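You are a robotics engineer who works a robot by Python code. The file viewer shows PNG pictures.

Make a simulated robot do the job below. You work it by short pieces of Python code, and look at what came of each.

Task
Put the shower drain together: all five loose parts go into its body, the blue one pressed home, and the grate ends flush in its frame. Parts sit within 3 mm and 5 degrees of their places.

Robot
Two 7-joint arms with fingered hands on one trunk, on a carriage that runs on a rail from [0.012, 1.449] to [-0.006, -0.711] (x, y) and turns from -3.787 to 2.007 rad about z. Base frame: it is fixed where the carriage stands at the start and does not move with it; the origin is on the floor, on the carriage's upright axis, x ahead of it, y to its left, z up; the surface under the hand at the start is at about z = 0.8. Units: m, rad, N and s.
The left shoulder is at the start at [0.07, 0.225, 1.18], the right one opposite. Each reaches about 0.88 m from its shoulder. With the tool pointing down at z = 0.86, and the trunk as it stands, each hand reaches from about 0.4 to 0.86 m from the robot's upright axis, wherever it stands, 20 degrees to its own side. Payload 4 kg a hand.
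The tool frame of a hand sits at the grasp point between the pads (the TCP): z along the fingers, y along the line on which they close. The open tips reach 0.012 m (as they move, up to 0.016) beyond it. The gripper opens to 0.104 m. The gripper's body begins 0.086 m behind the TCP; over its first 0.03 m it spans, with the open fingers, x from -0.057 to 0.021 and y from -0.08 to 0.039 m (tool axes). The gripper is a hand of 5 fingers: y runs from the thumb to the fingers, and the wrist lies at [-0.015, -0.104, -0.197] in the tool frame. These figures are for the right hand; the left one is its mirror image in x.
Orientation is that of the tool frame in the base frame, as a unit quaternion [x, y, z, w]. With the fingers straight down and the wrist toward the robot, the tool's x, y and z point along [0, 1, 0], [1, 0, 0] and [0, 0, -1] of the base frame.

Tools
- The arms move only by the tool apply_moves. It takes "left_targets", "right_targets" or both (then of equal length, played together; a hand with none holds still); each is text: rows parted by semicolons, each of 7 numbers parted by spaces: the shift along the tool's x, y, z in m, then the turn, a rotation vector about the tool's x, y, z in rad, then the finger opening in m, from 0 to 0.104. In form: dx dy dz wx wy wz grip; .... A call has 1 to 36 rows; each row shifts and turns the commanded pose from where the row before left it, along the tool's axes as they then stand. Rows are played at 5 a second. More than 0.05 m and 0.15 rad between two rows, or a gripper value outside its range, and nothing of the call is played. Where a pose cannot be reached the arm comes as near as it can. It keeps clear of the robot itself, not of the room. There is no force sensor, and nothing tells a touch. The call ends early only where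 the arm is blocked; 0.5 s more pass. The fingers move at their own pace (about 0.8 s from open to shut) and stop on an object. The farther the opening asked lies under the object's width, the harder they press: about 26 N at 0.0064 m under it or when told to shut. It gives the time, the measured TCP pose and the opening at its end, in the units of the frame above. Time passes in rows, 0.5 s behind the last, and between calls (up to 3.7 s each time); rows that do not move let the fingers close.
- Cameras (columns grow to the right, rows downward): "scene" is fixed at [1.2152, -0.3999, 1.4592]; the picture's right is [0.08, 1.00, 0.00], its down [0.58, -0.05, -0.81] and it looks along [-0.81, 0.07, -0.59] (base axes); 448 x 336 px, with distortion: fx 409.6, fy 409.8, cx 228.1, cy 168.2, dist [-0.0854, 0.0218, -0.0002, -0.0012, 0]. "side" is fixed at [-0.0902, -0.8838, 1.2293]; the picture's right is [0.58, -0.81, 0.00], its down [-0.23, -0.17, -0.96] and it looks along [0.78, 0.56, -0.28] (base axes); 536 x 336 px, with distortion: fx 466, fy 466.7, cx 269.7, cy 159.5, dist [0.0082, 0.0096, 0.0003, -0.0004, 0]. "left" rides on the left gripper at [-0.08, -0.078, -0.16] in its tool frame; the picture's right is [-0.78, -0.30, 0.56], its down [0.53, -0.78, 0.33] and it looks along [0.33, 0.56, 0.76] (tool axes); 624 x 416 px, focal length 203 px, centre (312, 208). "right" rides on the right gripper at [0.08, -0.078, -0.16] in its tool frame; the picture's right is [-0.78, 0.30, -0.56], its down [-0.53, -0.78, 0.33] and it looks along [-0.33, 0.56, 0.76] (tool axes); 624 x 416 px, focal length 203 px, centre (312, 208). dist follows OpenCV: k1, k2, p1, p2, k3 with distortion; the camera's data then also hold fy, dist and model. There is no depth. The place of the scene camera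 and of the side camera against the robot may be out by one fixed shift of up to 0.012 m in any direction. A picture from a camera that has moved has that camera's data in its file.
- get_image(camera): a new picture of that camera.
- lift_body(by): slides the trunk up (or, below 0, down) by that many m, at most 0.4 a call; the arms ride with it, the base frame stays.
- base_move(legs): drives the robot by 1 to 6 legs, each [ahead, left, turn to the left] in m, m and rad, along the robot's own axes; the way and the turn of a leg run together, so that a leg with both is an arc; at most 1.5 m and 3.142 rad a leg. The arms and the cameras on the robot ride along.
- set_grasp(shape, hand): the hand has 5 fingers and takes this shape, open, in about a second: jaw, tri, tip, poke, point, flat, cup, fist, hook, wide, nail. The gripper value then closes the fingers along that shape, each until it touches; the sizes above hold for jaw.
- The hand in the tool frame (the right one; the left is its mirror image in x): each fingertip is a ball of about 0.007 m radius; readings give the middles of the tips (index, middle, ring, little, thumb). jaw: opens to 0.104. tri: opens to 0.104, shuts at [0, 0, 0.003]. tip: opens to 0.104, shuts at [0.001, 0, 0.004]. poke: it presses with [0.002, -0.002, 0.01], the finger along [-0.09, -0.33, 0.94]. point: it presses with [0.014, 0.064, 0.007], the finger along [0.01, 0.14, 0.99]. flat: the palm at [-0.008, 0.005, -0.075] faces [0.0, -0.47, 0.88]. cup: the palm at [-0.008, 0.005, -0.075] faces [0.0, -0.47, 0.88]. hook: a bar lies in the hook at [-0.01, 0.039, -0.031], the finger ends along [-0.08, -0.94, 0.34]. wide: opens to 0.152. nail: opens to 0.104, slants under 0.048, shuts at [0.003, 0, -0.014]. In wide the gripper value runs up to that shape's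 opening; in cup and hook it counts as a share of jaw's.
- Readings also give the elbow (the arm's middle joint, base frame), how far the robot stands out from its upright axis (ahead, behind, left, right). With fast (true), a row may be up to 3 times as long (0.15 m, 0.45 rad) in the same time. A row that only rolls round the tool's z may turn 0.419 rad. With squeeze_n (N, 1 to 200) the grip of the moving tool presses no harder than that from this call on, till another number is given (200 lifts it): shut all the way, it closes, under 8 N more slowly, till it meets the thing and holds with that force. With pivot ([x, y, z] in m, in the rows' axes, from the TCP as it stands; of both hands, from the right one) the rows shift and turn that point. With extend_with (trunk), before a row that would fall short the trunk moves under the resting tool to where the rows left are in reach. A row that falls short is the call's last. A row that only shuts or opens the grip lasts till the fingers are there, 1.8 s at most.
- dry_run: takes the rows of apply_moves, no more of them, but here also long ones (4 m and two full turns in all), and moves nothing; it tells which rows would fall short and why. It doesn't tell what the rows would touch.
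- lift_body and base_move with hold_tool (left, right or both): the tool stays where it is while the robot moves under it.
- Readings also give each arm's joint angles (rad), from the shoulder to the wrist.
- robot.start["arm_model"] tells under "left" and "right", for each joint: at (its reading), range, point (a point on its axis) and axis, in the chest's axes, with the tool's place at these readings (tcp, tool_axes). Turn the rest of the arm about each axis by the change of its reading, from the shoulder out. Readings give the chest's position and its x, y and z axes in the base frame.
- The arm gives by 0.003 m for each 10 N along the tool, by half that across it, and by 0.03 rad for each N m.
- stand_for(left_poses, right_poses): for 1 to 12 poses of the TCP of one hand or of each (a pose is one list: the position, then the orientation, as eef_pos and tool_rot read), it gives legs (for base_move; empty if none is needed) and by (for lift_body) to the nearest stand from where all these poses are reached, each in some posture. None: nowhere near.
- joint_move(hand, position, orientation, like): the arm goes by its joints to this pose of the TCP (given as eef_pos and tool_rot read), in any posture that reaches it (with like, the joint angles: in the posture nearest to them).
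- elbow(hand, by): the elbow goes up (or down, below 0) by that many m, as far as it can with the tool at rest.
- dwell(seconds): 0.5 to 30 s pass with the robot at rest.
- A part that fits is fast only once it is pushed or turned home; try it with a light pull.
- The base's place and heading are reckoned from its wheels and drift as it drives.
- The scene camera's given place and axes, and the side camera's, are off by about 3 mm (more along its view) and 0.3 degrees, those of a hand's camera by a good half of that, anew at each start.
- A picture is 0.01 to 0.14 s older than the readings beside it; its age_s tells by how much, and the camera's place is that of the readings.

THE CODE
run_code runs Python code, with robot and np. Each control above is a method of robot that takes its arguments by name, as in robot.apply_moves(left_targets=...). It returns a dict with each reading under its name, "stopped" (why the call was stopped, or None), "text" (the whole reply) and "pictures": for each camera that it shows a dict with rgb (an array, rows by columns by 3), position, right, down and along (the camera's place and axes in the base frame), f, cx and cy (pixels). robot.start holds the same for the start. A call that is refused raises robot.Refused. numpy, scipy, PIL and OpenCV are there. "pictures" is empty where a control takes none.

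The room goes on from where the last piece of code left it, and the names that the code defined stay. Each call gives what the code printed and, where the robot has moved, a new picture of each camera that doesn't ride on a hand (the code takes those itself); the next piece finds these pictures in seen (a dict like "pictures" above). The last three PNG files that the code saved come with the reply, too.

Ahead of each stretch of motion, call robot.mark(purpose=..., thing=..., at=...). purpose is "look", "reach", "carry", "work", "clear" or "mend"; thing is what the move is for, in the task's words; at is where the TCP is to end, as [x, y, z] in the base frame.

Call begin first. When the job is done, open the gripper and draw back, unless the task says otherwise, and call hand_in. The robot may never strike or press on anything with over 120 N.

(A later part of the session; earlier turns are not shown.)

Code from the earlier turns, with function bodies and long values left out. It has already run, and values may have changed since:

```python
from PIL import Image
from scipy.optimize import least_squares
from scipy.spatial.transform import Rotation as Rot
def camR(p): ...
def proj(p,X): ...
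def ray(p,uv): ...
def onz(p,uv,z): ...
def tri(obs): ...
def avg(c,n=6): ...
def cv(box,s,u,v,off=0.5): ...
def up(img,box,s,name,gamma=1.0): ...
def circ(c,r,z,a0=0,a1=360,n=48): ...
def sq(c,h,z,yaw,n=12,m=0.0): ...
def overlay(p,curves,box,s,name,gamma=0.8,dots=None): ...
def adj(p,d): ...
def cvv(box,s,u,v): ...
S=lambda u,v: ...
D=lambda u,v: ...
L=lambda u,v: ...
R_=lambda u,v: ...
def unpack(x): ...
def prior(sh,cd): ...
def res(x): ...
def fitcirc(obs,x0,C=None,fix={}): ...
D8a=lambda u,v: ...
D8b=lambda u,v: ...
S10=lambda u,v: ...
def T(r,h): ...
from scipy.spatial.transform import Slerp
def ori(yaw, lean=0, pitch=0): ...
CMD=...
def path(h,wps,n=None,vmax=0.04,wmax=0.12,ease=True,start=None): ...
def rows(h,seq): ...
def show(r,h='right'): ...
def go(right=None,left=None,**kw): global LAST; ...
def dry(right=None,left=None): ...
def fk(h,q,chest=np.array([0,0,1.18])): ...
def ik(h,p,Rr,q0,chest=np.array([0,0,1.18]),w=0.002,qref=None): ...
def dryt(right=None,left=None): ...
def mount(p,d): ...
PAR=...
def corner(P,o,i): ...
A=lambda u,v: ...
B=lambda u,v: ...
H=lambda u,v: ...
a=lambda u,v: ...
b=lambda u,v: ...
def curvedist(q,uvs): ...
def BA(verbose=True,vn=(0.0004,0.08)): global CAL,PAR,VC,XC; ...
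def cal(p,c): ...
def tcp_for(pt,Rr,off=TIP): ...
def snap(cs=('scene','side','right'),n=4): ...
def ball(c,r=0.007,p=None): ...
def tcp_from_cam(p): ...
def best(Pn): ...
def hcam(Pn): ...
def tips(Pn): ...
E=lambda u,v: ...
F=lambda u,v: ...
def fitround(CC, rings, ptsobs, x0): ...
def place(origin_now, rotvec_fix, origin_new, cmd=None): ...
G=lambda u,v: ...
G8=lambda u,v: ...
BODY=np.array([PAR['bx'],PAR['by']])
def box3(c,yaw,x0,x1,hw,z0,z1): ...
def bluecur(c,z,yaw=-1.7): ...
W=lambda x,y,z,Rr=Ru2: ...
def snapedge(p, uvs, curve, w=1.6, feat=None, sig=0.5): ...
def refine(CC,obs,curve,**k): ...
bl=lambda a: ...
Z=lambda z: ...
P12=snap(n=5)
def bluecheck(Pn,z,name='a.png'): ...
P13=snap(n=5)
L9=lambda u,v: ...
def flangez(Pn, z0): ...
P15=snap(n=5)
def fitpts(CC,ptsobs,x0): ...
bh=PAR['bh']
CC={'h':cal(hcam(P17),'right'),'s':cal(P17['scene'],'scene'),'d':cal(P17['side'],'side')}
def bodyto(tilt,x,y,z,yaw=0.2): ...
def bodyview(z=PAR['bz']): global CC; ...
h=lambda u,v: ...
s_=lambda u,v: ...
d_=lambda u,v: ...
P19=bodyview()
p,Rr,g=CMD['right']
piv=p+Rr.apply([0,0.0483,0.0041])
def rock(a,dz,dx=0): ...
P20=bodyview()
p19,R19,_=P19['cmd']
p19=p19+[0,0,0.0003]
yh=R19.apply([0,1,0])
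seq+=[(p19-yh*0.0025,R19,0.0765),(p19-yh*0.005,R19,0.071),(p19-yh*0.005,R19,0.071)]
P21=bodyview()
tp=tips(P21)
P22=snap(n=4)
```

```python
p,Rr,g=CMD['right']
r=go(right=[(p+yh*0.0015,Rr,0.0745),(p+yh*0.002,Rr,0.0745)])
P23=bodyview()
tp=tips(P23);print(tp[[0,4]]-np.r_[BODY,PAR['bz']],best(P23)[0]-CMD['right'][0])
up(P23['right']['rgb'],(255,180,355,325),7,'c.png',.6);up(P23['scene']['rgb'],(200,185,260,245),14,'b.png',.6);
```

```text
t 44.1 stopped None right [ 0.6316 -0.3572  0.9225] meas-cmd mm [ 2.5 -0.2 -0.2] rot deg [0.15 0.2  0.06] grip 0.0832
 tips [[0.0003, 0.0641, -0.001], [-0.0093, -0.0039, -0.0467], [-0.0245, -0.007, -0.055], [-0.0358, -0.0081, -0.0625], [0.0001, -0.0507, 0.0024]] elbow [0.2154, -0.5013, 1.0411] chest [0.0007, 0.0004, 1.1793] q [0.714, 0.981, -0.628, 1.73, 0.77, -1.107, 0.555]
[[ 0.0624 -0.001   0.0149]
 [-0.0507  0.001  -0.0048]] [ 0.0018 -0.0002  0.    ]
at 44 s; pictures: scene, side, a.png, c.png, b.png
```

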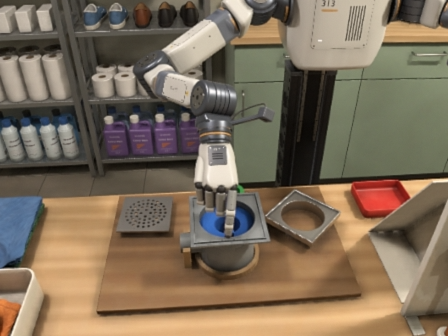

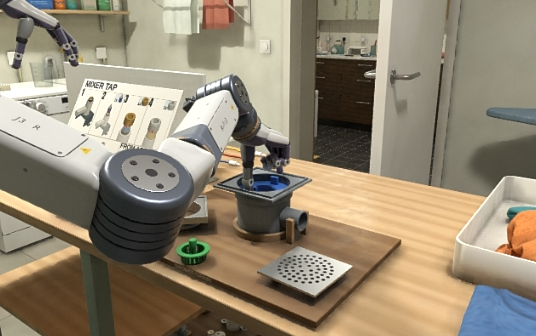

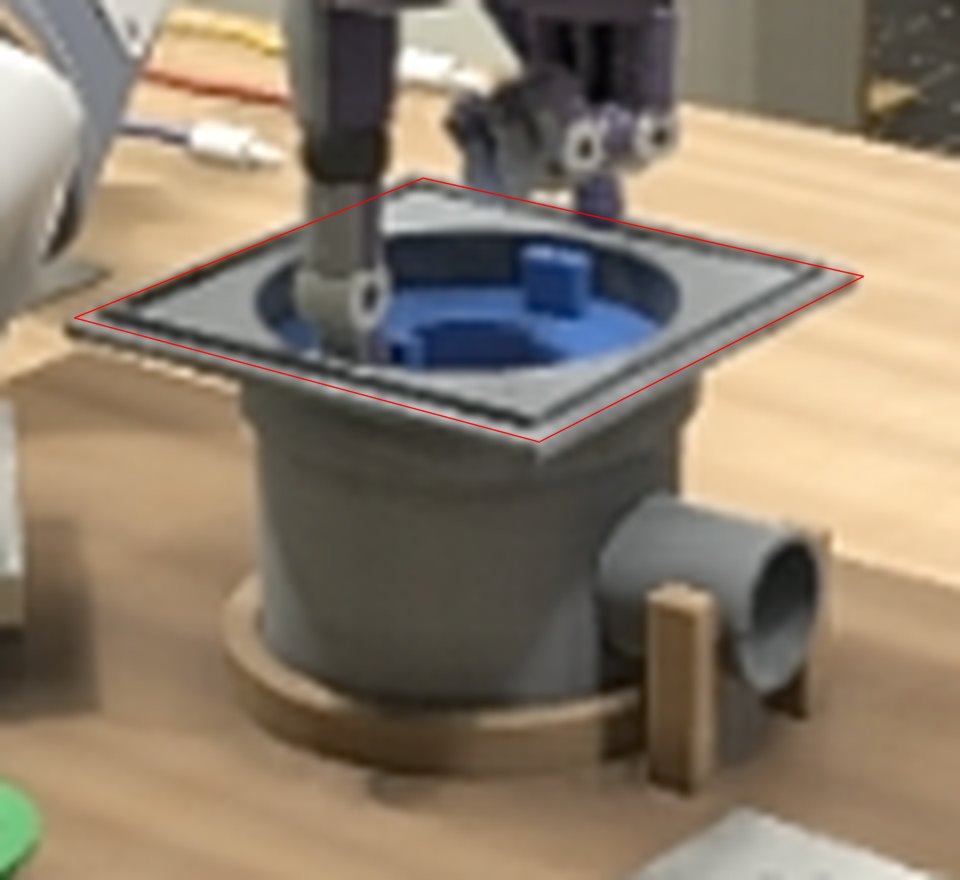

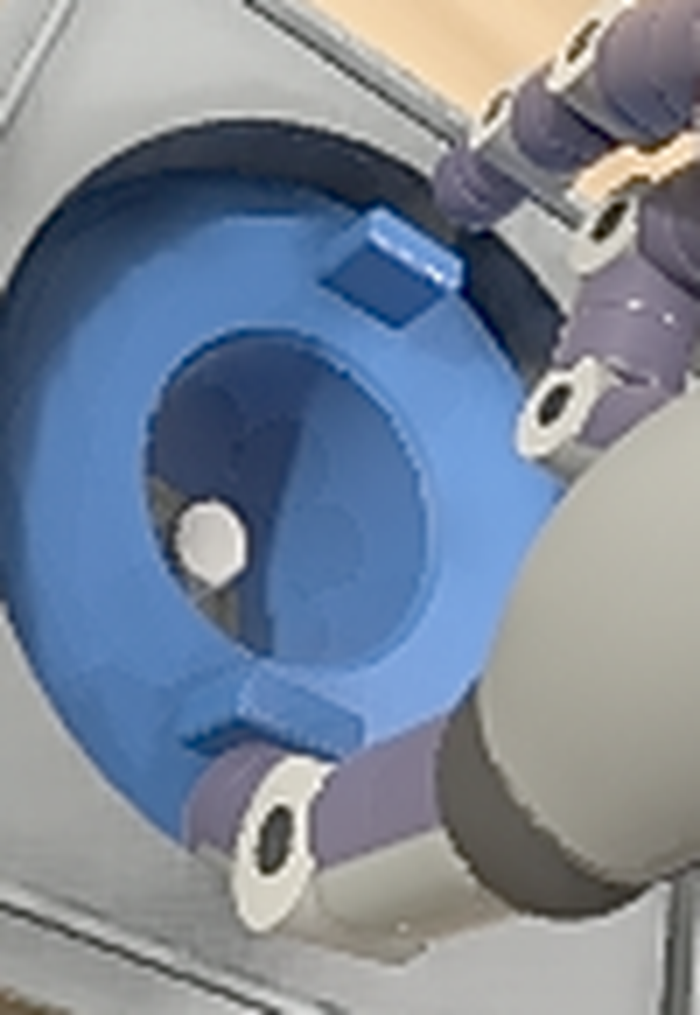

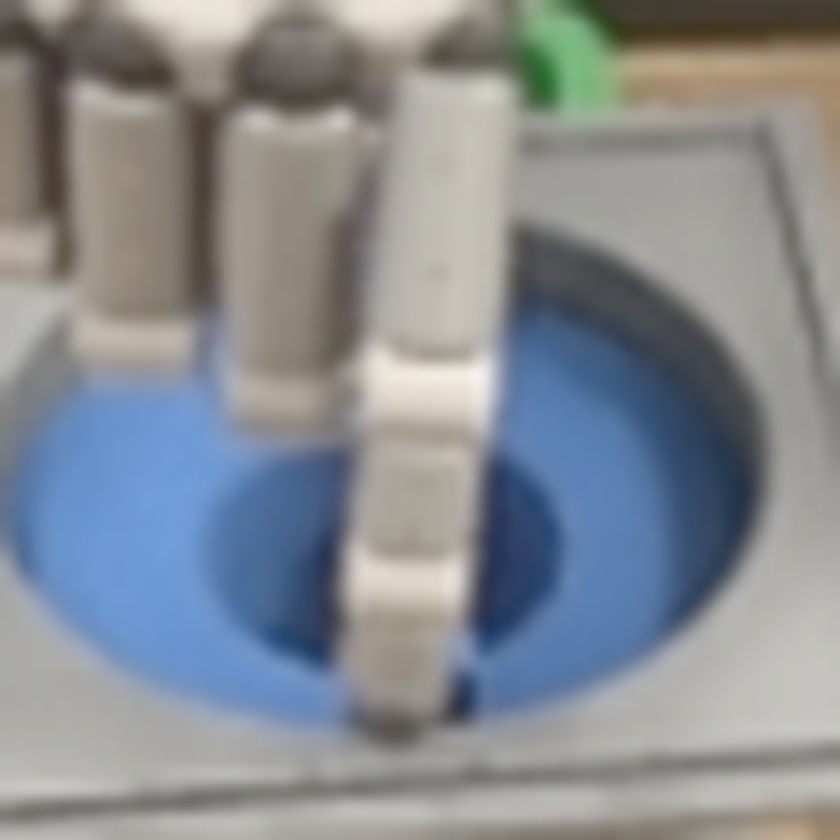

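```python
def tipsnow():
    d=robot.dry_run(right_targets='0 0 0 0 0 0 %.4f'%CMD['right'][2])
    return np.array(d['right fingertips at the last pose, as now bent (base frame)'])
t=tipsnow();print(t[[0,4]]-np.r_[BODY,PAR['bz']],np.linalg.norm(t[0]-t[4]))
P24=bodyview()
up(P24['right']['rgb'],(255,180,355,325),7,'b.png',.6);
```

```text
[[ 0.0602 -0.0009  0.0141]
 [-0.0528  0.0011 -0.0049]] 0.11460366486286552
at 44 s; pictures: scene, side, a.png, c.png, b.png
```

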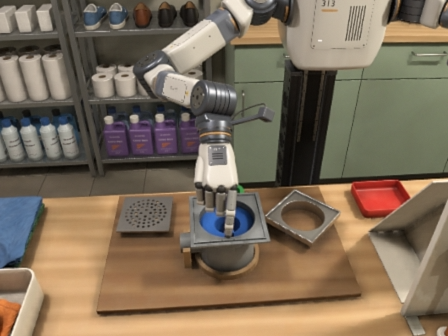

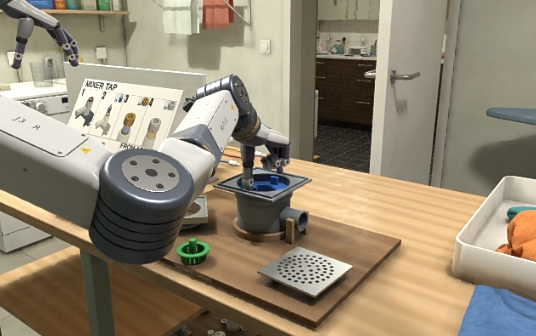

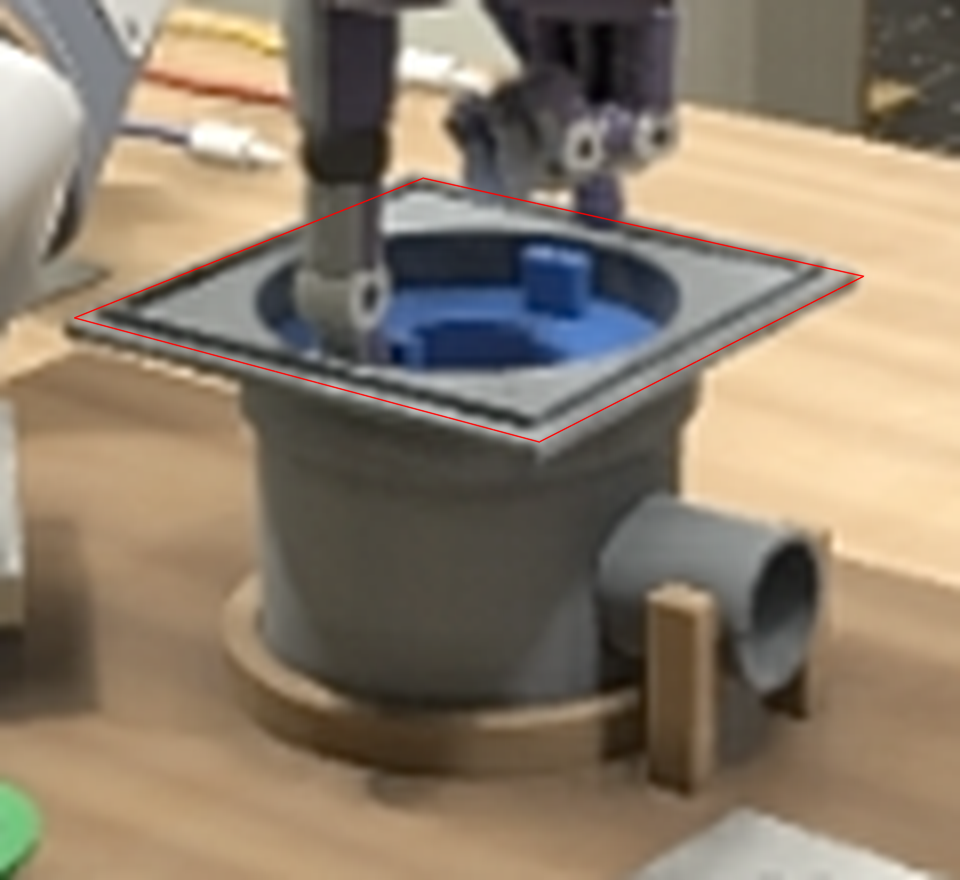

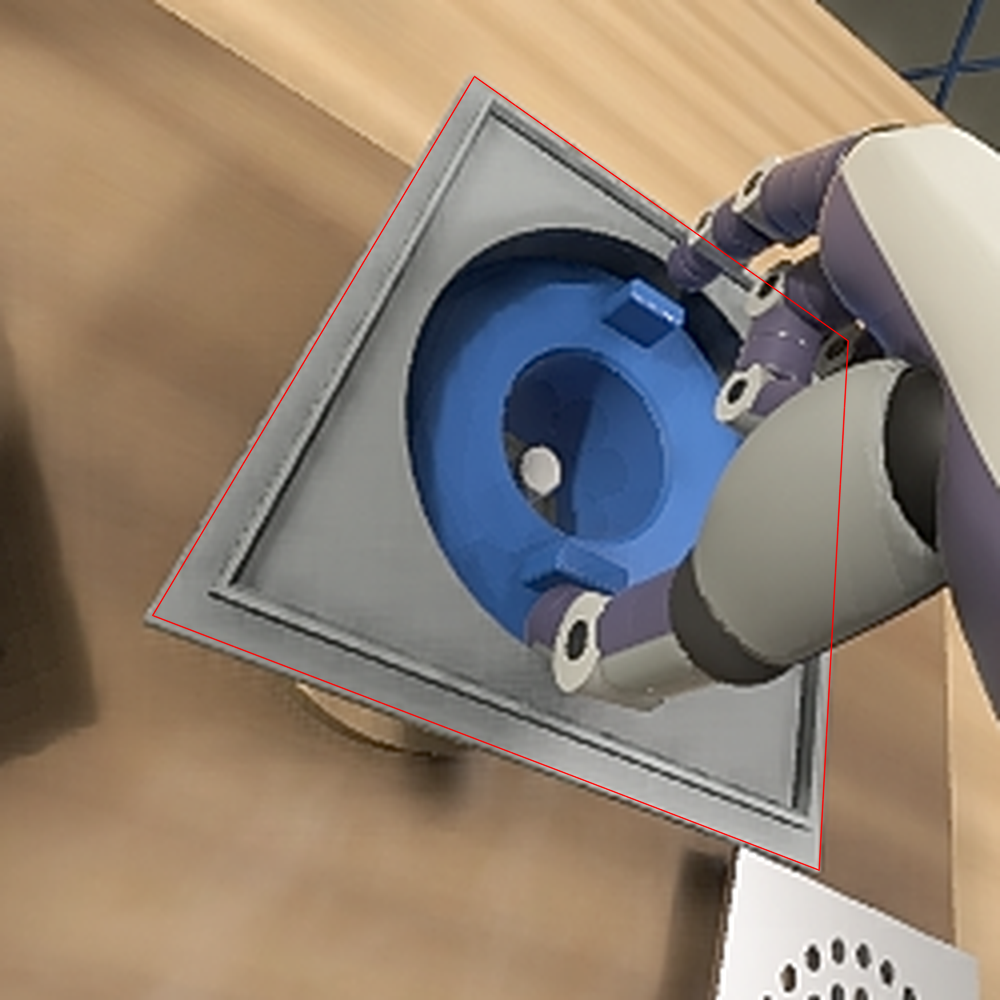

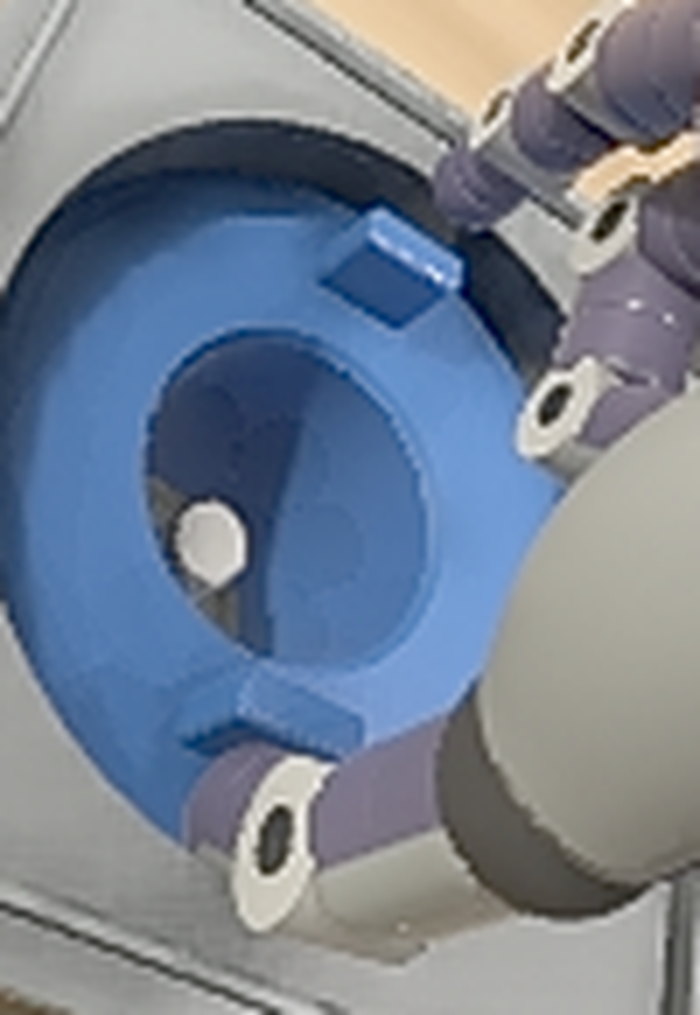

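```python
ims=[]
for Pn in (P15,P19,P20,P21,P24,P12):
    ims.append(np.array(up(Pn['right']['rgb'],(272,272,322,322),9,'t.png',.6)))
Image.fromarray(np.vstack([np.hstack(ims[:3]),np.hstack(ims[3:])])).save('a.png')
ims=[]
for Pn in (P15,P19,P20,P21,P24,P12):
    ims.append(np.array(up(Pn['side']['rgb'],(236,165,266,195),15,'t.png',.6)))
Image.fromarray(np.vstack([np.hstack(ims[:3]),np.hstack(ims[3:])])).save('b.png')
import os;os.remove('t.png')
h=lambda u,v:('h',cvv((150,140),4,u,v));d_=lambda u,v:('d',cvv((205,145),8,u,v))
xB,tfB=fitpts(CC,[((bh,bh,0),[h(474,76)]),((-bh,bh,0),[h(145,619),d_(66,325)]),((-bh,-bh,0),[h(820,872),d_(538,449)]),((bh,-bh,0),[d_(858,269)])],np.r_[BODY,.92,0,0,0])
```

```text
origin [ 0.6313 -0.3567  0.9182] rot deg [-0.7476 -0.8201 -0.3302] rms 0.41
at 44 s; pictures: a.png, b.png
```

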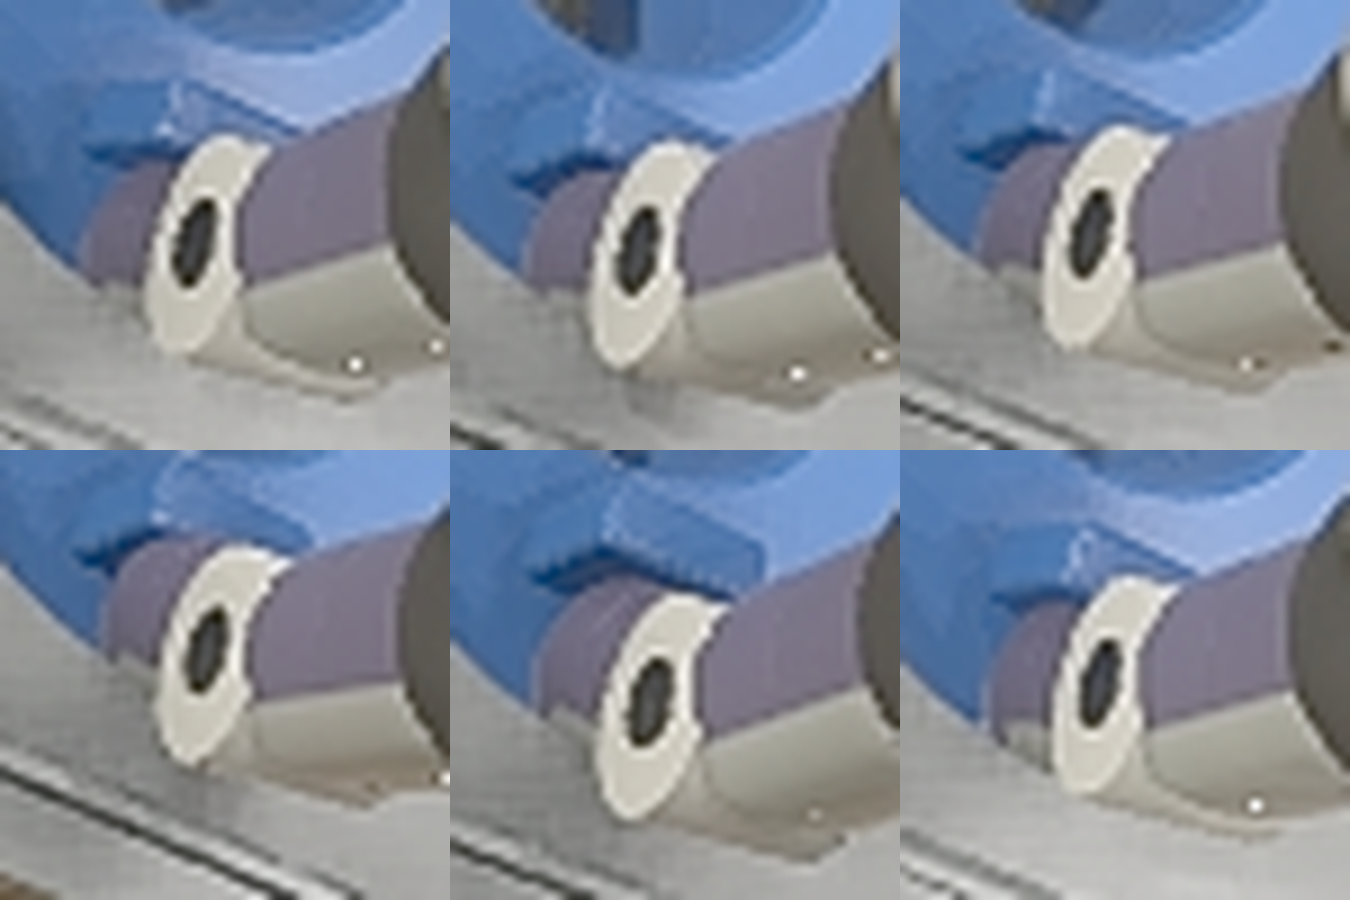

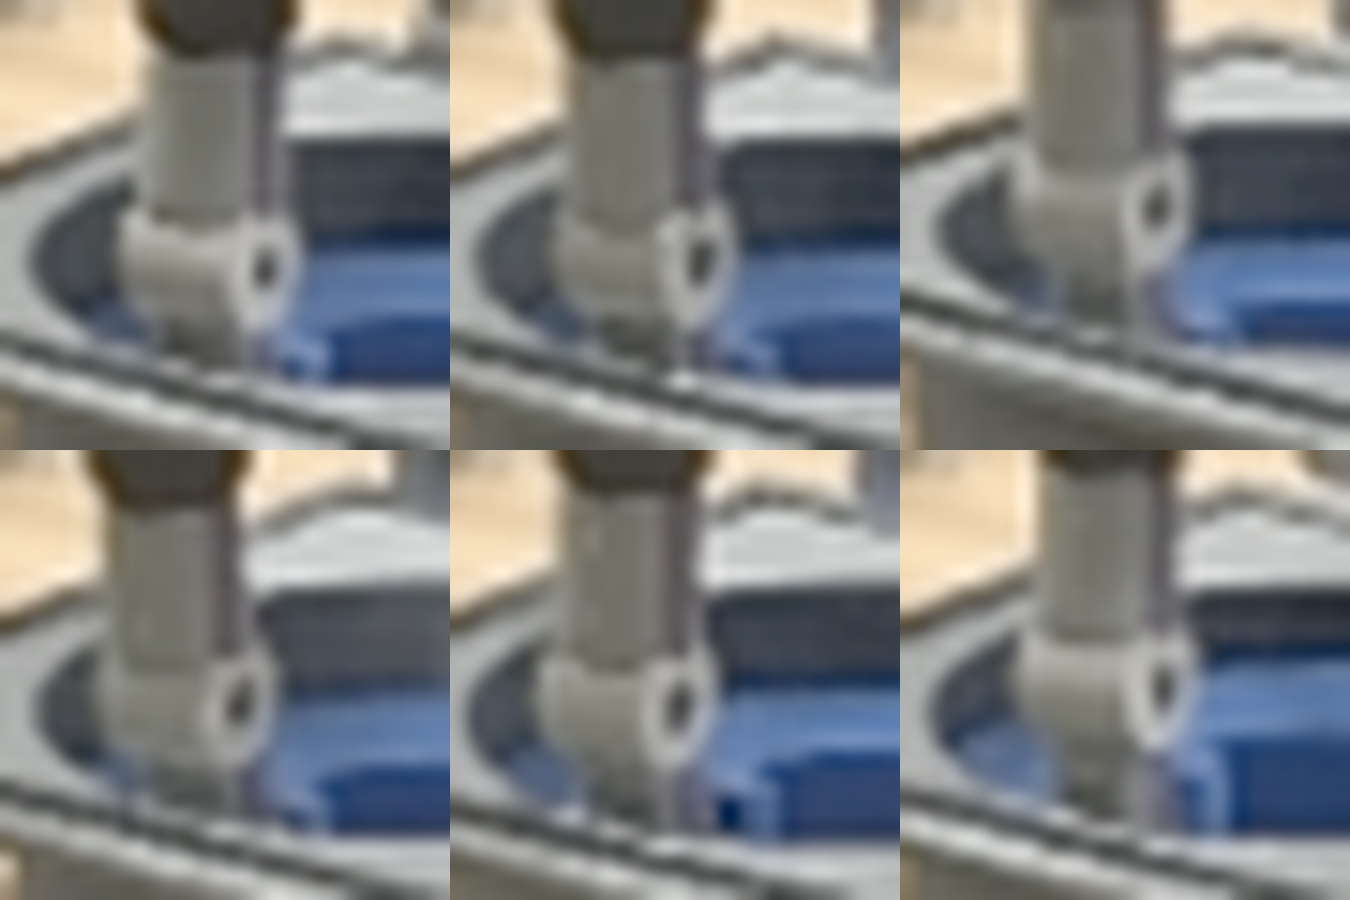

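```python
def bluemodel(tf,z=-0.0188):
    return [tf(c) for c in [box3((0,0),0,.0345,.0405,.0085,z,z+.016),box3((0,0),180,.0345,.0405,.0085,z,z+.016),circ((0,0),.054,z),circ((0,0),.0255,z),circ((0,0),.0546,0),sq((0,0),bh,0,0)]]
overlay(CC['h'],bluemodel(tfB),(240,185,350,315),9,'a.png',.6)
overlay(CC['d'],bluemodel(tfB),(230,160,300,200),18,'b.png',.6)
overlay(CC['s'],bluemodel(tfB),(195,195,260,245),18,'c.png',.6);
```

```text
at 44 s; pictures: a.png, b.png, c.png
```

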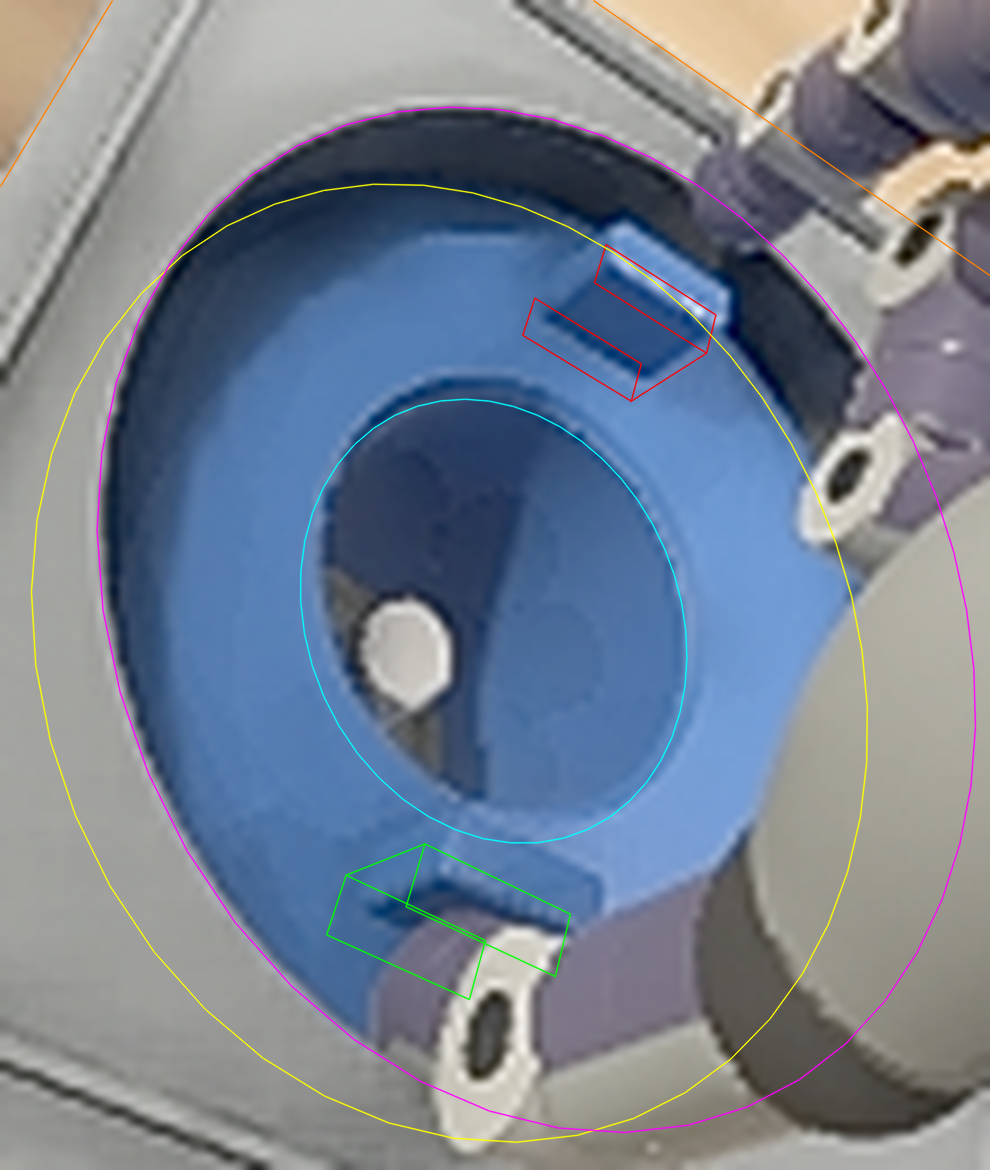

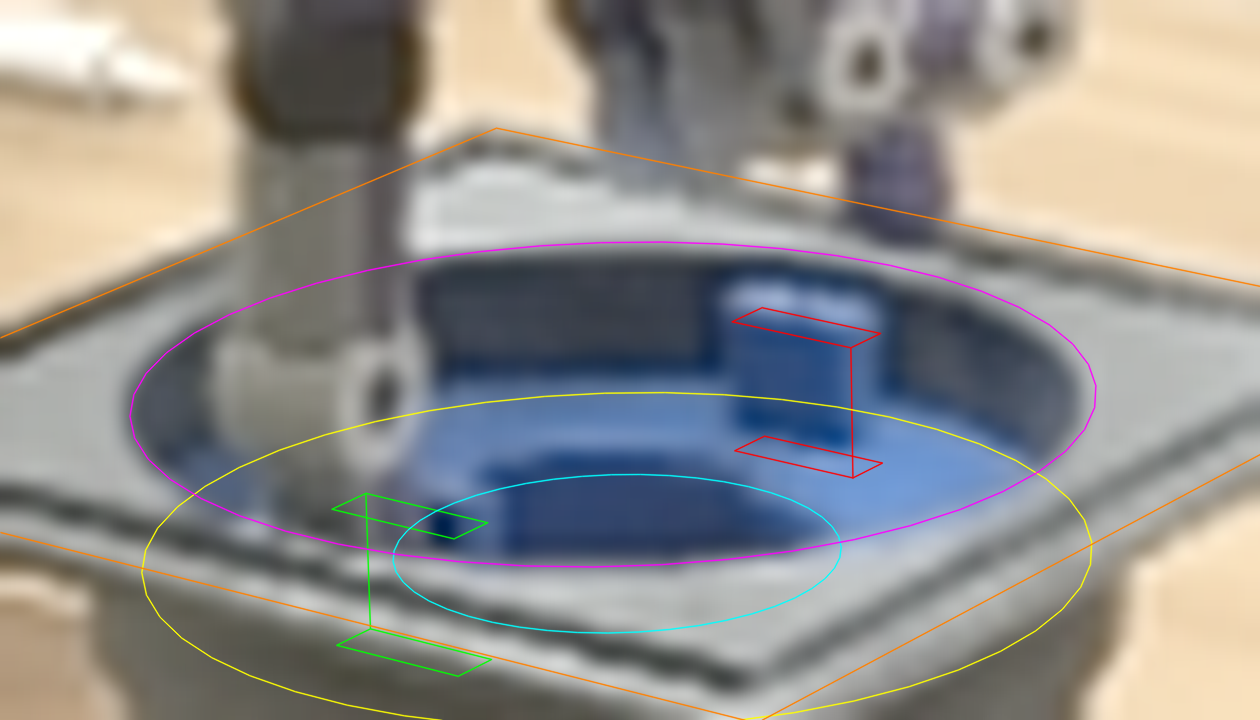

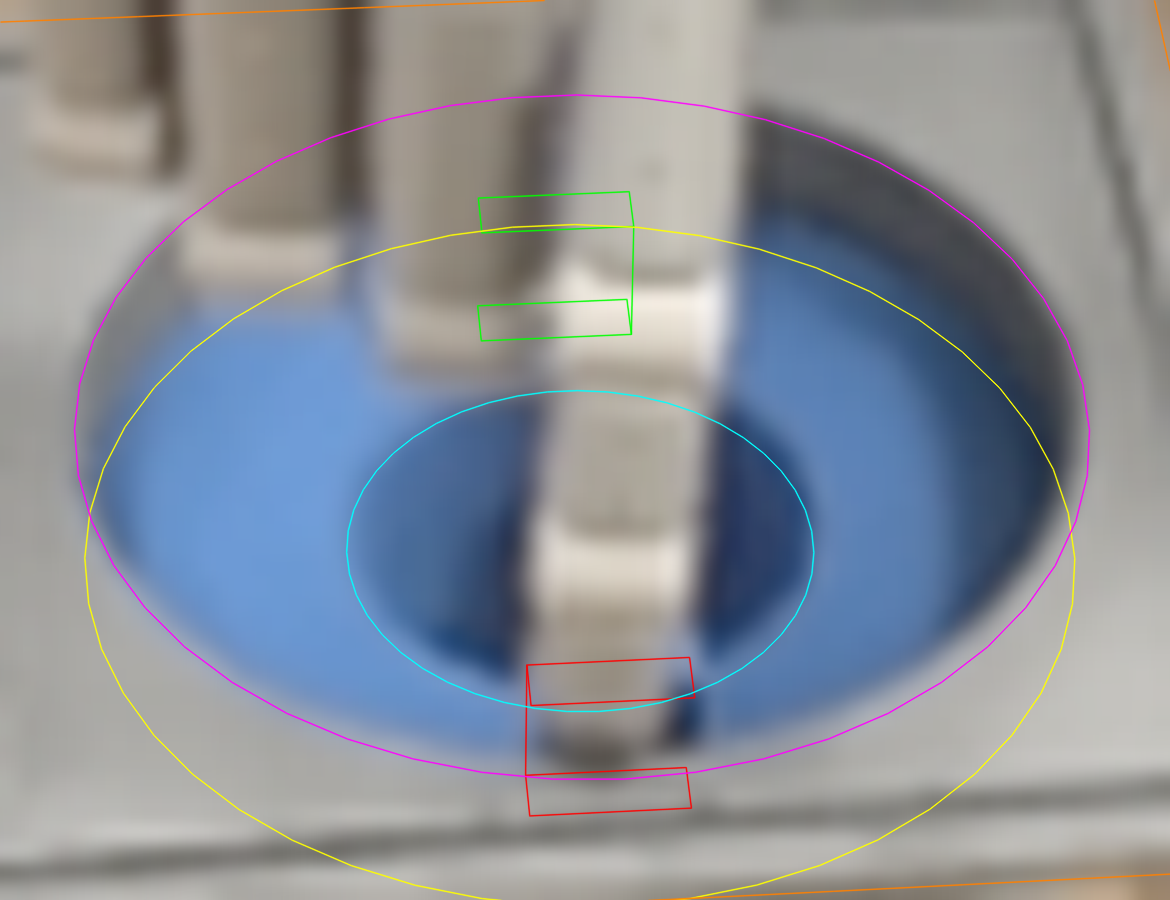

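```python
p,Rr,g=CMD['right']
robot.mark(purpose='mend',thing='blue insert',at=(p+[0.004,0,0.012]).tolist())
r=go(right=[(p+np.array(d),Rr,g) for d in ([0.002,0,0],[0.003,0,0.002],[0.0035,0,0.005],[0.004,0,0.008],[0.004,0,0.011])])
P25=bodyview()
tp=tips(P25);print(tp[[0,4]]-np.r_[BODY,PAR['bz']],best(P25)[0]-CMD['right'][0])
tf0=lambda Q:Rot.from_euler('z',PAR['byaw']).apply(Q)+np.r_[BODY,PAR['bz']]
overlay(CC['h'],bluemodel(tf0),(240,185,350,315),8,'c.png',.6)
overlay(CC['d'],bluemodel(tf0),(215,155,315,205),13,'a.png',.6);
```

```text
t 45.6 stopped None right [ 0.6329 -0.3564  0.932 ] meas-cmd mm [-0.2  0.6 -1.7] rot deg [0.29 0.04 0.31] grip 0.0764
 tips [[-0.0002, 0.0434, 0.0047], [-0.0093, -0.0039, -0.0467], [-0.0245, -0.007, -0.055], [-0.0358, -0.0081, -0.0625], [0.0001, -0.0484, 0.0031]] elbow [0.2162, -0.4963, 1.0411] chest [-0.0003, 0.0006, 1.1786] q [0.735, 0.976, -0.627, 1.726, 0.78, -1.124, 0.546]
[[ 0.0445 -0.0005  0.0161]
 [-0.0466  0.0014  0.0045]] [-0.0004  0.0003 -0.0012]
at 46 s; pictures: scene, side, b.png, c.png, a.png
```

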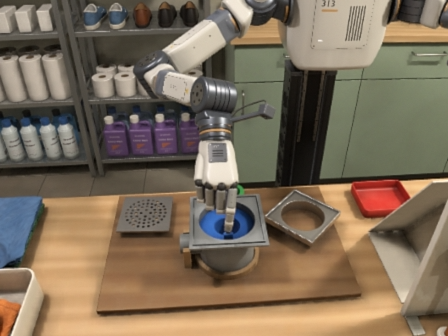

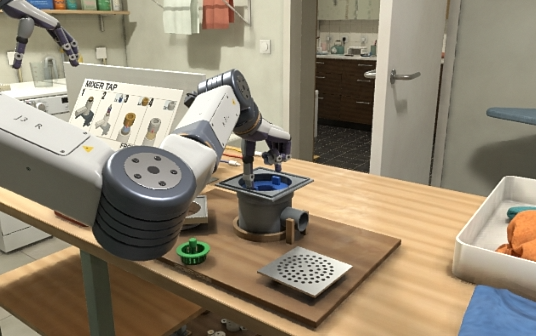

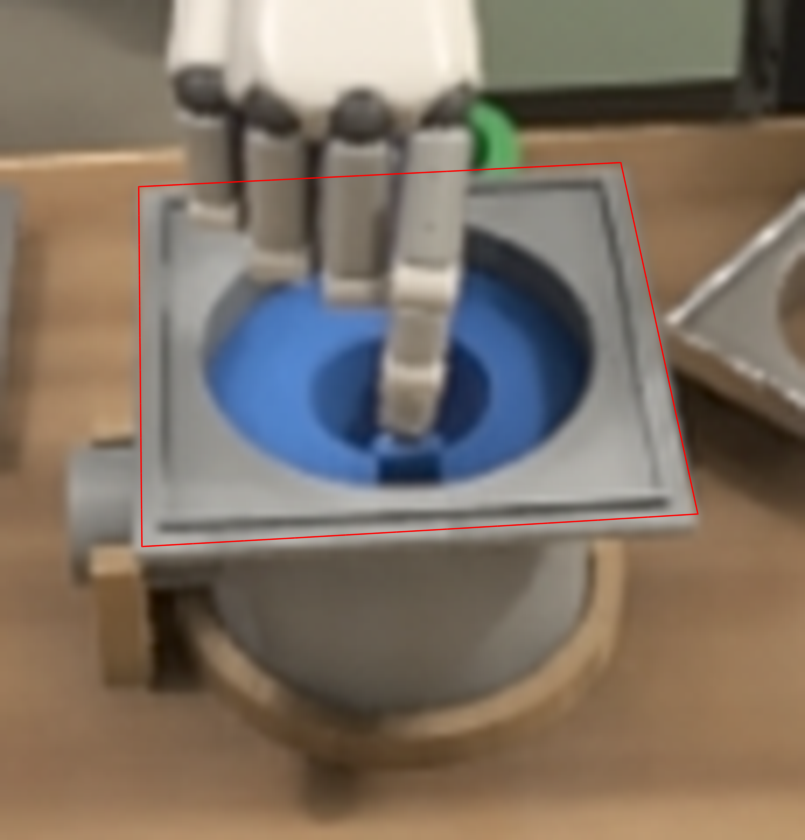

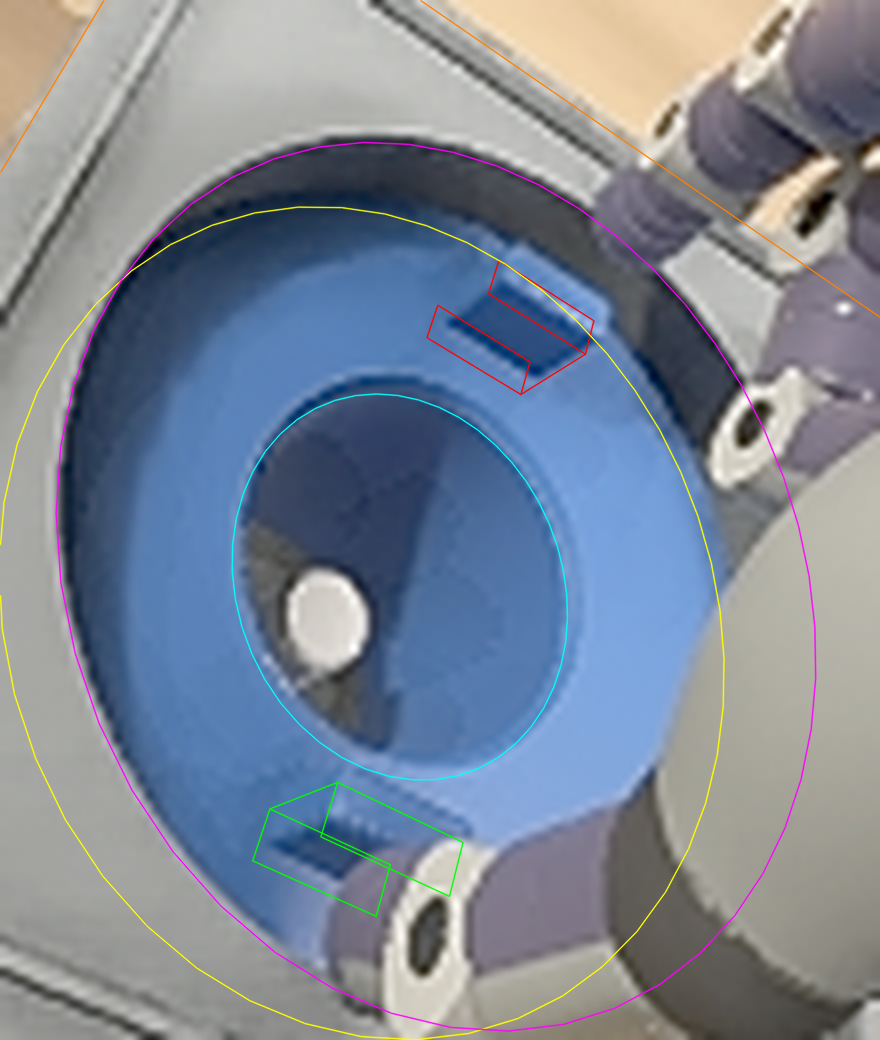

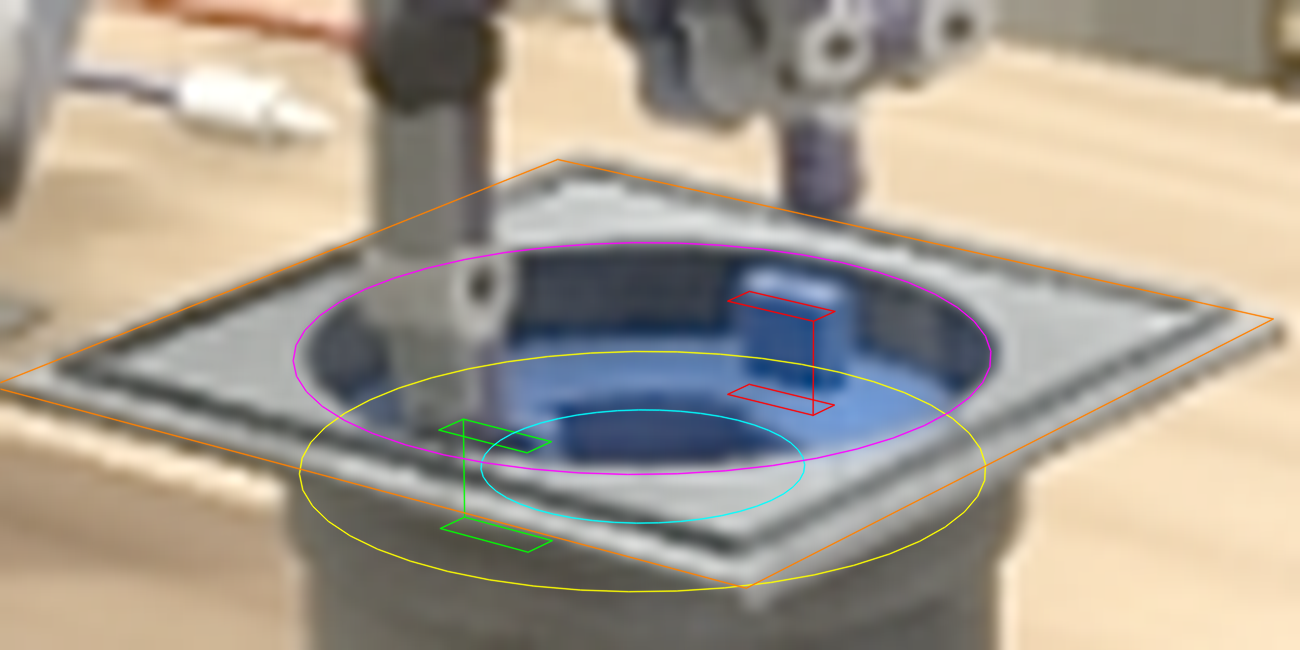

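```python
def edgepts(p,curve,idx,w=2,feat=None):
    uv=proj(p,curve)[idx];return snapedge(p,uv,curve,w=w,feat=feat)
def fitbody(Pn,x0,verbose=True,arcs=None,sides=None):
    # planar fit (x,y,yaw) of the flat standing body from the top plate's outline and bore, per camera set
    C={'h':cal(hcam(Pn),'right'),'s':cal(Pn['scene'],'scene'),'d':cal(Pn['side'],'side')};return C
# vertical brightness profile across the far tab in the side picture
def tabprofile(Pn):
    a=Pn['side']['rgb'].astype(float);return (a[164:190,273:277,2]).mean(1)
for nm,Pn in [('P12',P12),('P13',P13),('P15',P15),('P19',P19),('P21',P21),('P24',P24),('P25',P25)]:
    a=Pn['side']['rgb'].astype(float);col=(a[168:192,258:270,2]-a[168:192,258:270,0]).mean(1)
    gr=a[168:192,258:270,1].mean(1)
    print(nm,np.round(col).astype(int),'\n    ',np.round(gr).astype(int))
ims=[np.array(up(Pn['side']['rgb'],(250,165,290,195),11,'a.png',.6)) for Pn in (P12,P13,P15,P19,P24,P25)]
Image.fromarray(np.vstack([np.hstack(ims[:3]),np.hstack(ims[3:])])).save('a.png')
```

```text
P12 [-12  -4   0   1   2   3   6   9  11  16  30  53  74  84  85  77  64  54  50  49  48  41  27  12] 
     [137 130 144 163 172 147  35  15  21  19  16  54  75  78  81  74  40  27  27  27  26  21  35 137]
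P13 [-6 -1  2  2  2  4  6  8 10 11 11 13 22 40 60 73 77 72 62 51 45 38 25 12] 
     [ 79 100 143 166 175 150  37  18  21  20  20  20  12  29  71  73  75  79  48  33  29  24  36 135]
P15 [-7 -1  2  2  2  3  5  8  9 10 10 12 20 38 60 73 77 72 63 54 48 40 26 12] 
     [ 84  95 138 164 173 148  38  21  25  23  22  22  13  30  71  73  75  78  46  33  30  25  39 147]
P19 [-5  3  4  2  2  3  6  9 10 11 12 13 20 38 58 71 75 72 63 54 47 39 25 10] 
     [ 98  99 134 166 179 165  41  19  23  22  22  23  16  29  67  71  74  77  49  37  32  27  45 157]
P21 [ 1  2  2  2  3  5  7  8  8  8  8 12 23 44 66 79 81 74 62 52 46 40 26 11] 
     [ 77 122 163 186 191 135  52  42  46  44  43  41  36  52  75  77  81  81  40  31  30  25  40 149]
P24 [ 2  4  4  2  3  5  8 11 13 13 14 20 36 59 80 90 84 68 53 46 44 40 31 17] 
     [ 90 103 137 167 178 128  37  23  25  24  26  22  22  61  75  82  88  44  32  29  29  26  27  89]
P25 [-21  -5   1   2   3   5   8  10  11  11  12  18  34  58  79  89  87  72  56  47  43  36  24  10] 
     [120 132 157 180 186 115  33  24  25  25  26  21  22  63  74  82  88  58  34  32  32  26  45 160]
at 46 s; pictures: a.png
```

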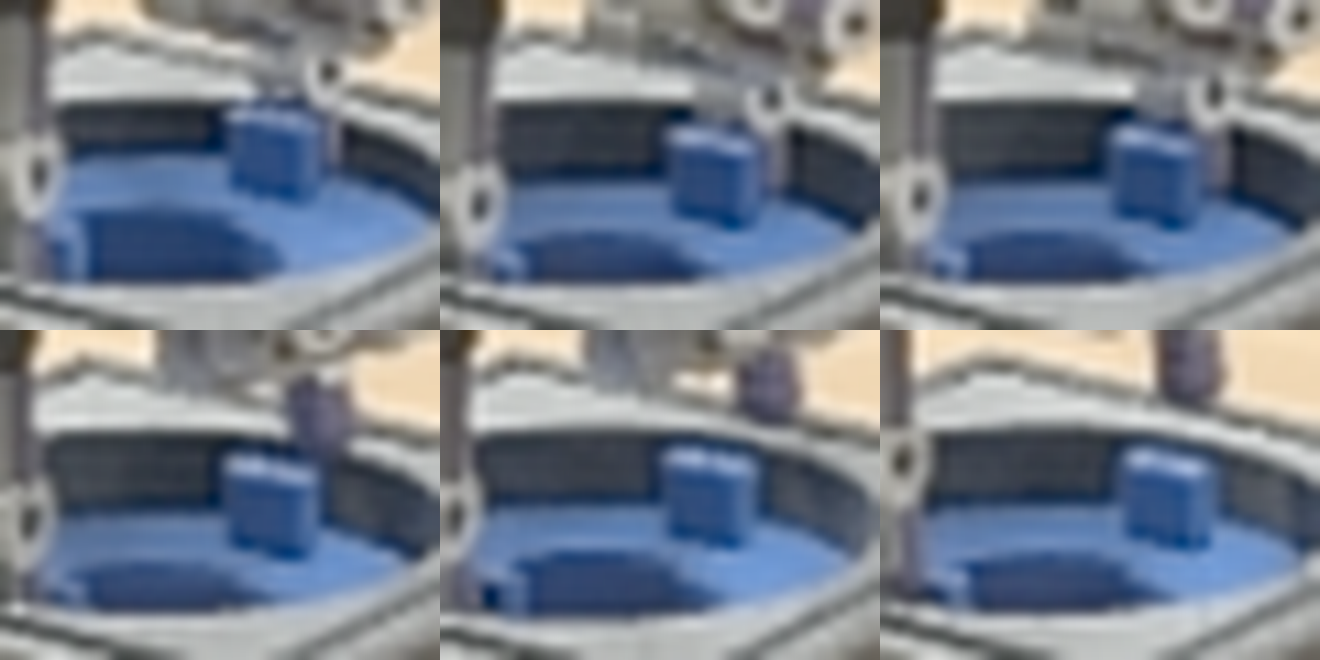

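```python
def side_pts(c,hh,z,yaw,side,t0=0.08,t1=0.92,n=10):
    k=np.array([[1,1],[-1,1],[-1,-1],[1,-1],[1,1]])*hh   # sides: 0 left(+y),1 near,2 right,3 far
    t=np.linspace(t0,t1,n)[:,None];q=k[side]*(1-t)+k[side+1]*t
    return np.c_[Rot.from_euler('z',yaw).apply(np.c_[q,np.zeros(n)])[:,:2]+c,np.full(n,z)]
def fitmodel(items,x0,scale,iters=(2.5,1.2,0.8),verbose=True):
    # items: (camera, function x -> (sample points, dense curve), feature)
    x=np.array(x0,float)
    for w in iters:
        E=[]
        for p,fn,feat in items:
            sp,cu=fn(x);E.append(snapedge(p,proj(p,sp),cu,w=w,feat=feat))
        f=lambda x:np.concatenate([curvedist(proj(p,fn(x)[1]),e) for (p,fn,_),e in zip(items,E)])
        s=least_squares(f,x,x_scale=scale,loss='cauchy',f_scale=0.35);x=s.x
    if verbose:print('fit',x,'median px',np.median(abs(s.fun)).round(2),'outl',int((abs(s.fun)>.7).sum()),'/',len(s.fun))
    return x,E
def bodyitems(C,spec):
    it=[]
    for v,kind,a,b in spec:
        if kind=='bore':fn=lambda x,a=a,b=b:(circ(x[:2],PAR['br'],PAR['bz'],a,b,n=max(4,int(abs(b-a)/10))),circ(x[:2],PAR['br'],PAR['bz'],n=361))
        else:fn=lambda x,k=kind,a=a,b=b:(side_pts(x[:2],bh,PAR['bz'],x[2],k,a,b),side_pts(x[:2],bh,PAR['bz'],x[2],k,0,1,60))
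        it.append((C[v],fn,None))
    return it
spec_h=[('h','bore',20,170),('h',0,.05,.95),('h',1,.05,.95),('h',3,.65,.95)]
xb1,E=fitmodel(bodyitems(CC,spec_h),[*BODY+[.002,0],PAR['byaw']],[.001,.001,.01])
spec_s=[('s','bore',20,140),('s','bore',240,340),('s',0,.05,.95),('s',2,.05,.5),('d','bore',-40,150),('d','bore',200,300)]
xb2,E=fitmodel(bodyitems(CC,spec_s),[*BODY+[.002,0],PAR['byaw']],[.001,.001,.01])
C00={'s':VC['scene'],'d':VC['side']}
xb0,E=fitmodel(bodyitems(C00,spec_s),[*BODY,PAR['byaw']],[.001,.001,.01])
print('shift by fixed cams',xb2-xb0,'BODY',BODY)
```

```text
fit [ 0.6324 -0.3562 -0.0231] median px 0.3 outl 18 / 45
fit [ 0.634  -0.3574 -0.0136] median px 0.2 outl 1 / 71
fit [ 0.6318 -0.3572 -0.0003] median px 0.2 outl 0 / 71
shift by fixed cams [ 0.0022 -0.0002 -0.0134] BODY [ 0.6318 -0.3571]
at 46 s; pictures: none, as the robot has not moved
```

```python
BODY=np.array([0.6338,-0.3571]);BYAW=-0.018
Rp=ori(40);TIP=np.array([0,0,0.0035])
pp=tcp_for(np.r_[BODY,0.924],Rp,TIP)
robot.mark(purpose='mend',thing='blue insert',at=tcp_for(np.r_[BODY,0.906],Rp,TIP).tolist())
p,Rr,g=CMD['right']
seq=path('right',[(p+[0,0,0.004],ori(3,0,-6),0.062),(pp+[0,0,0.009],ori(28),0.062),(pp,Rp,0.062)],wmax=0.13)
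for i in range(1,len(seq)):seq[i]=(seq[i][0],seq[i][1],0.062)
seq[0]=(seq[0][0],seq[0][1],g)
print(len(seq))
r=go(right=seq)
P26=snap(n=4)
CC={'h':cal(hcam(P26),'right'),'s':cal(P26['scene'],'scene'),'d':cal(P26['side'],'side')}
tp=tips(P26);print(tp[[0,4]]-np.r_[BODY,PAR['bz']],np.linalg.norm(tp[0]-tp[4]))
tf0=lambda Q:Rot.from_euler('z',BYAW).apply(Q)+np.r_[BODY,PAR['bz']]
overlay(CC['h'],bluemodel(tf0)+[ball(tp[0],p=CC['h']),ball(tp[4],p=CC['h'])],(230,175,360,325),7,'c.png',.6);
overlay(CC['s'],bluemodel(tf0)+[ball(tp[0],p=CC['s']),ball(tp[4],p=CC['s'])],(185,180,275,255),11,'a.png',.6);
```

```text
8
t 47.7 stopped None right [ 0.6356 -0.358   0.9277] meas-cmd mm [ 1.8 -0.9  0.2] rot deg [-0.15 -0.06 -0.05] grip 0.0603
 tips [[-0.0002, 0.0362, 0.0034], [-0.009, -0.0041, -0.0469], [-0.0245, -0.007, -0.055], [-0.0358, -0.0081, -0.0625], [0.0001, -0.0375, 0.0028]] elbow [0.253, -0.482, 1.0555] chest [0.0001, 0.0007, 1.1786] q [0.904, 0.897, -0.646, 1.358, 1.391, -1.244, -0.499]
[[ 0.0288  0.0231  0.0066]
 [-0.0279 -0.024   0.0071]] 0.07370305285400323
at 48 s; pictures: scene, side, c.png, a.png
```

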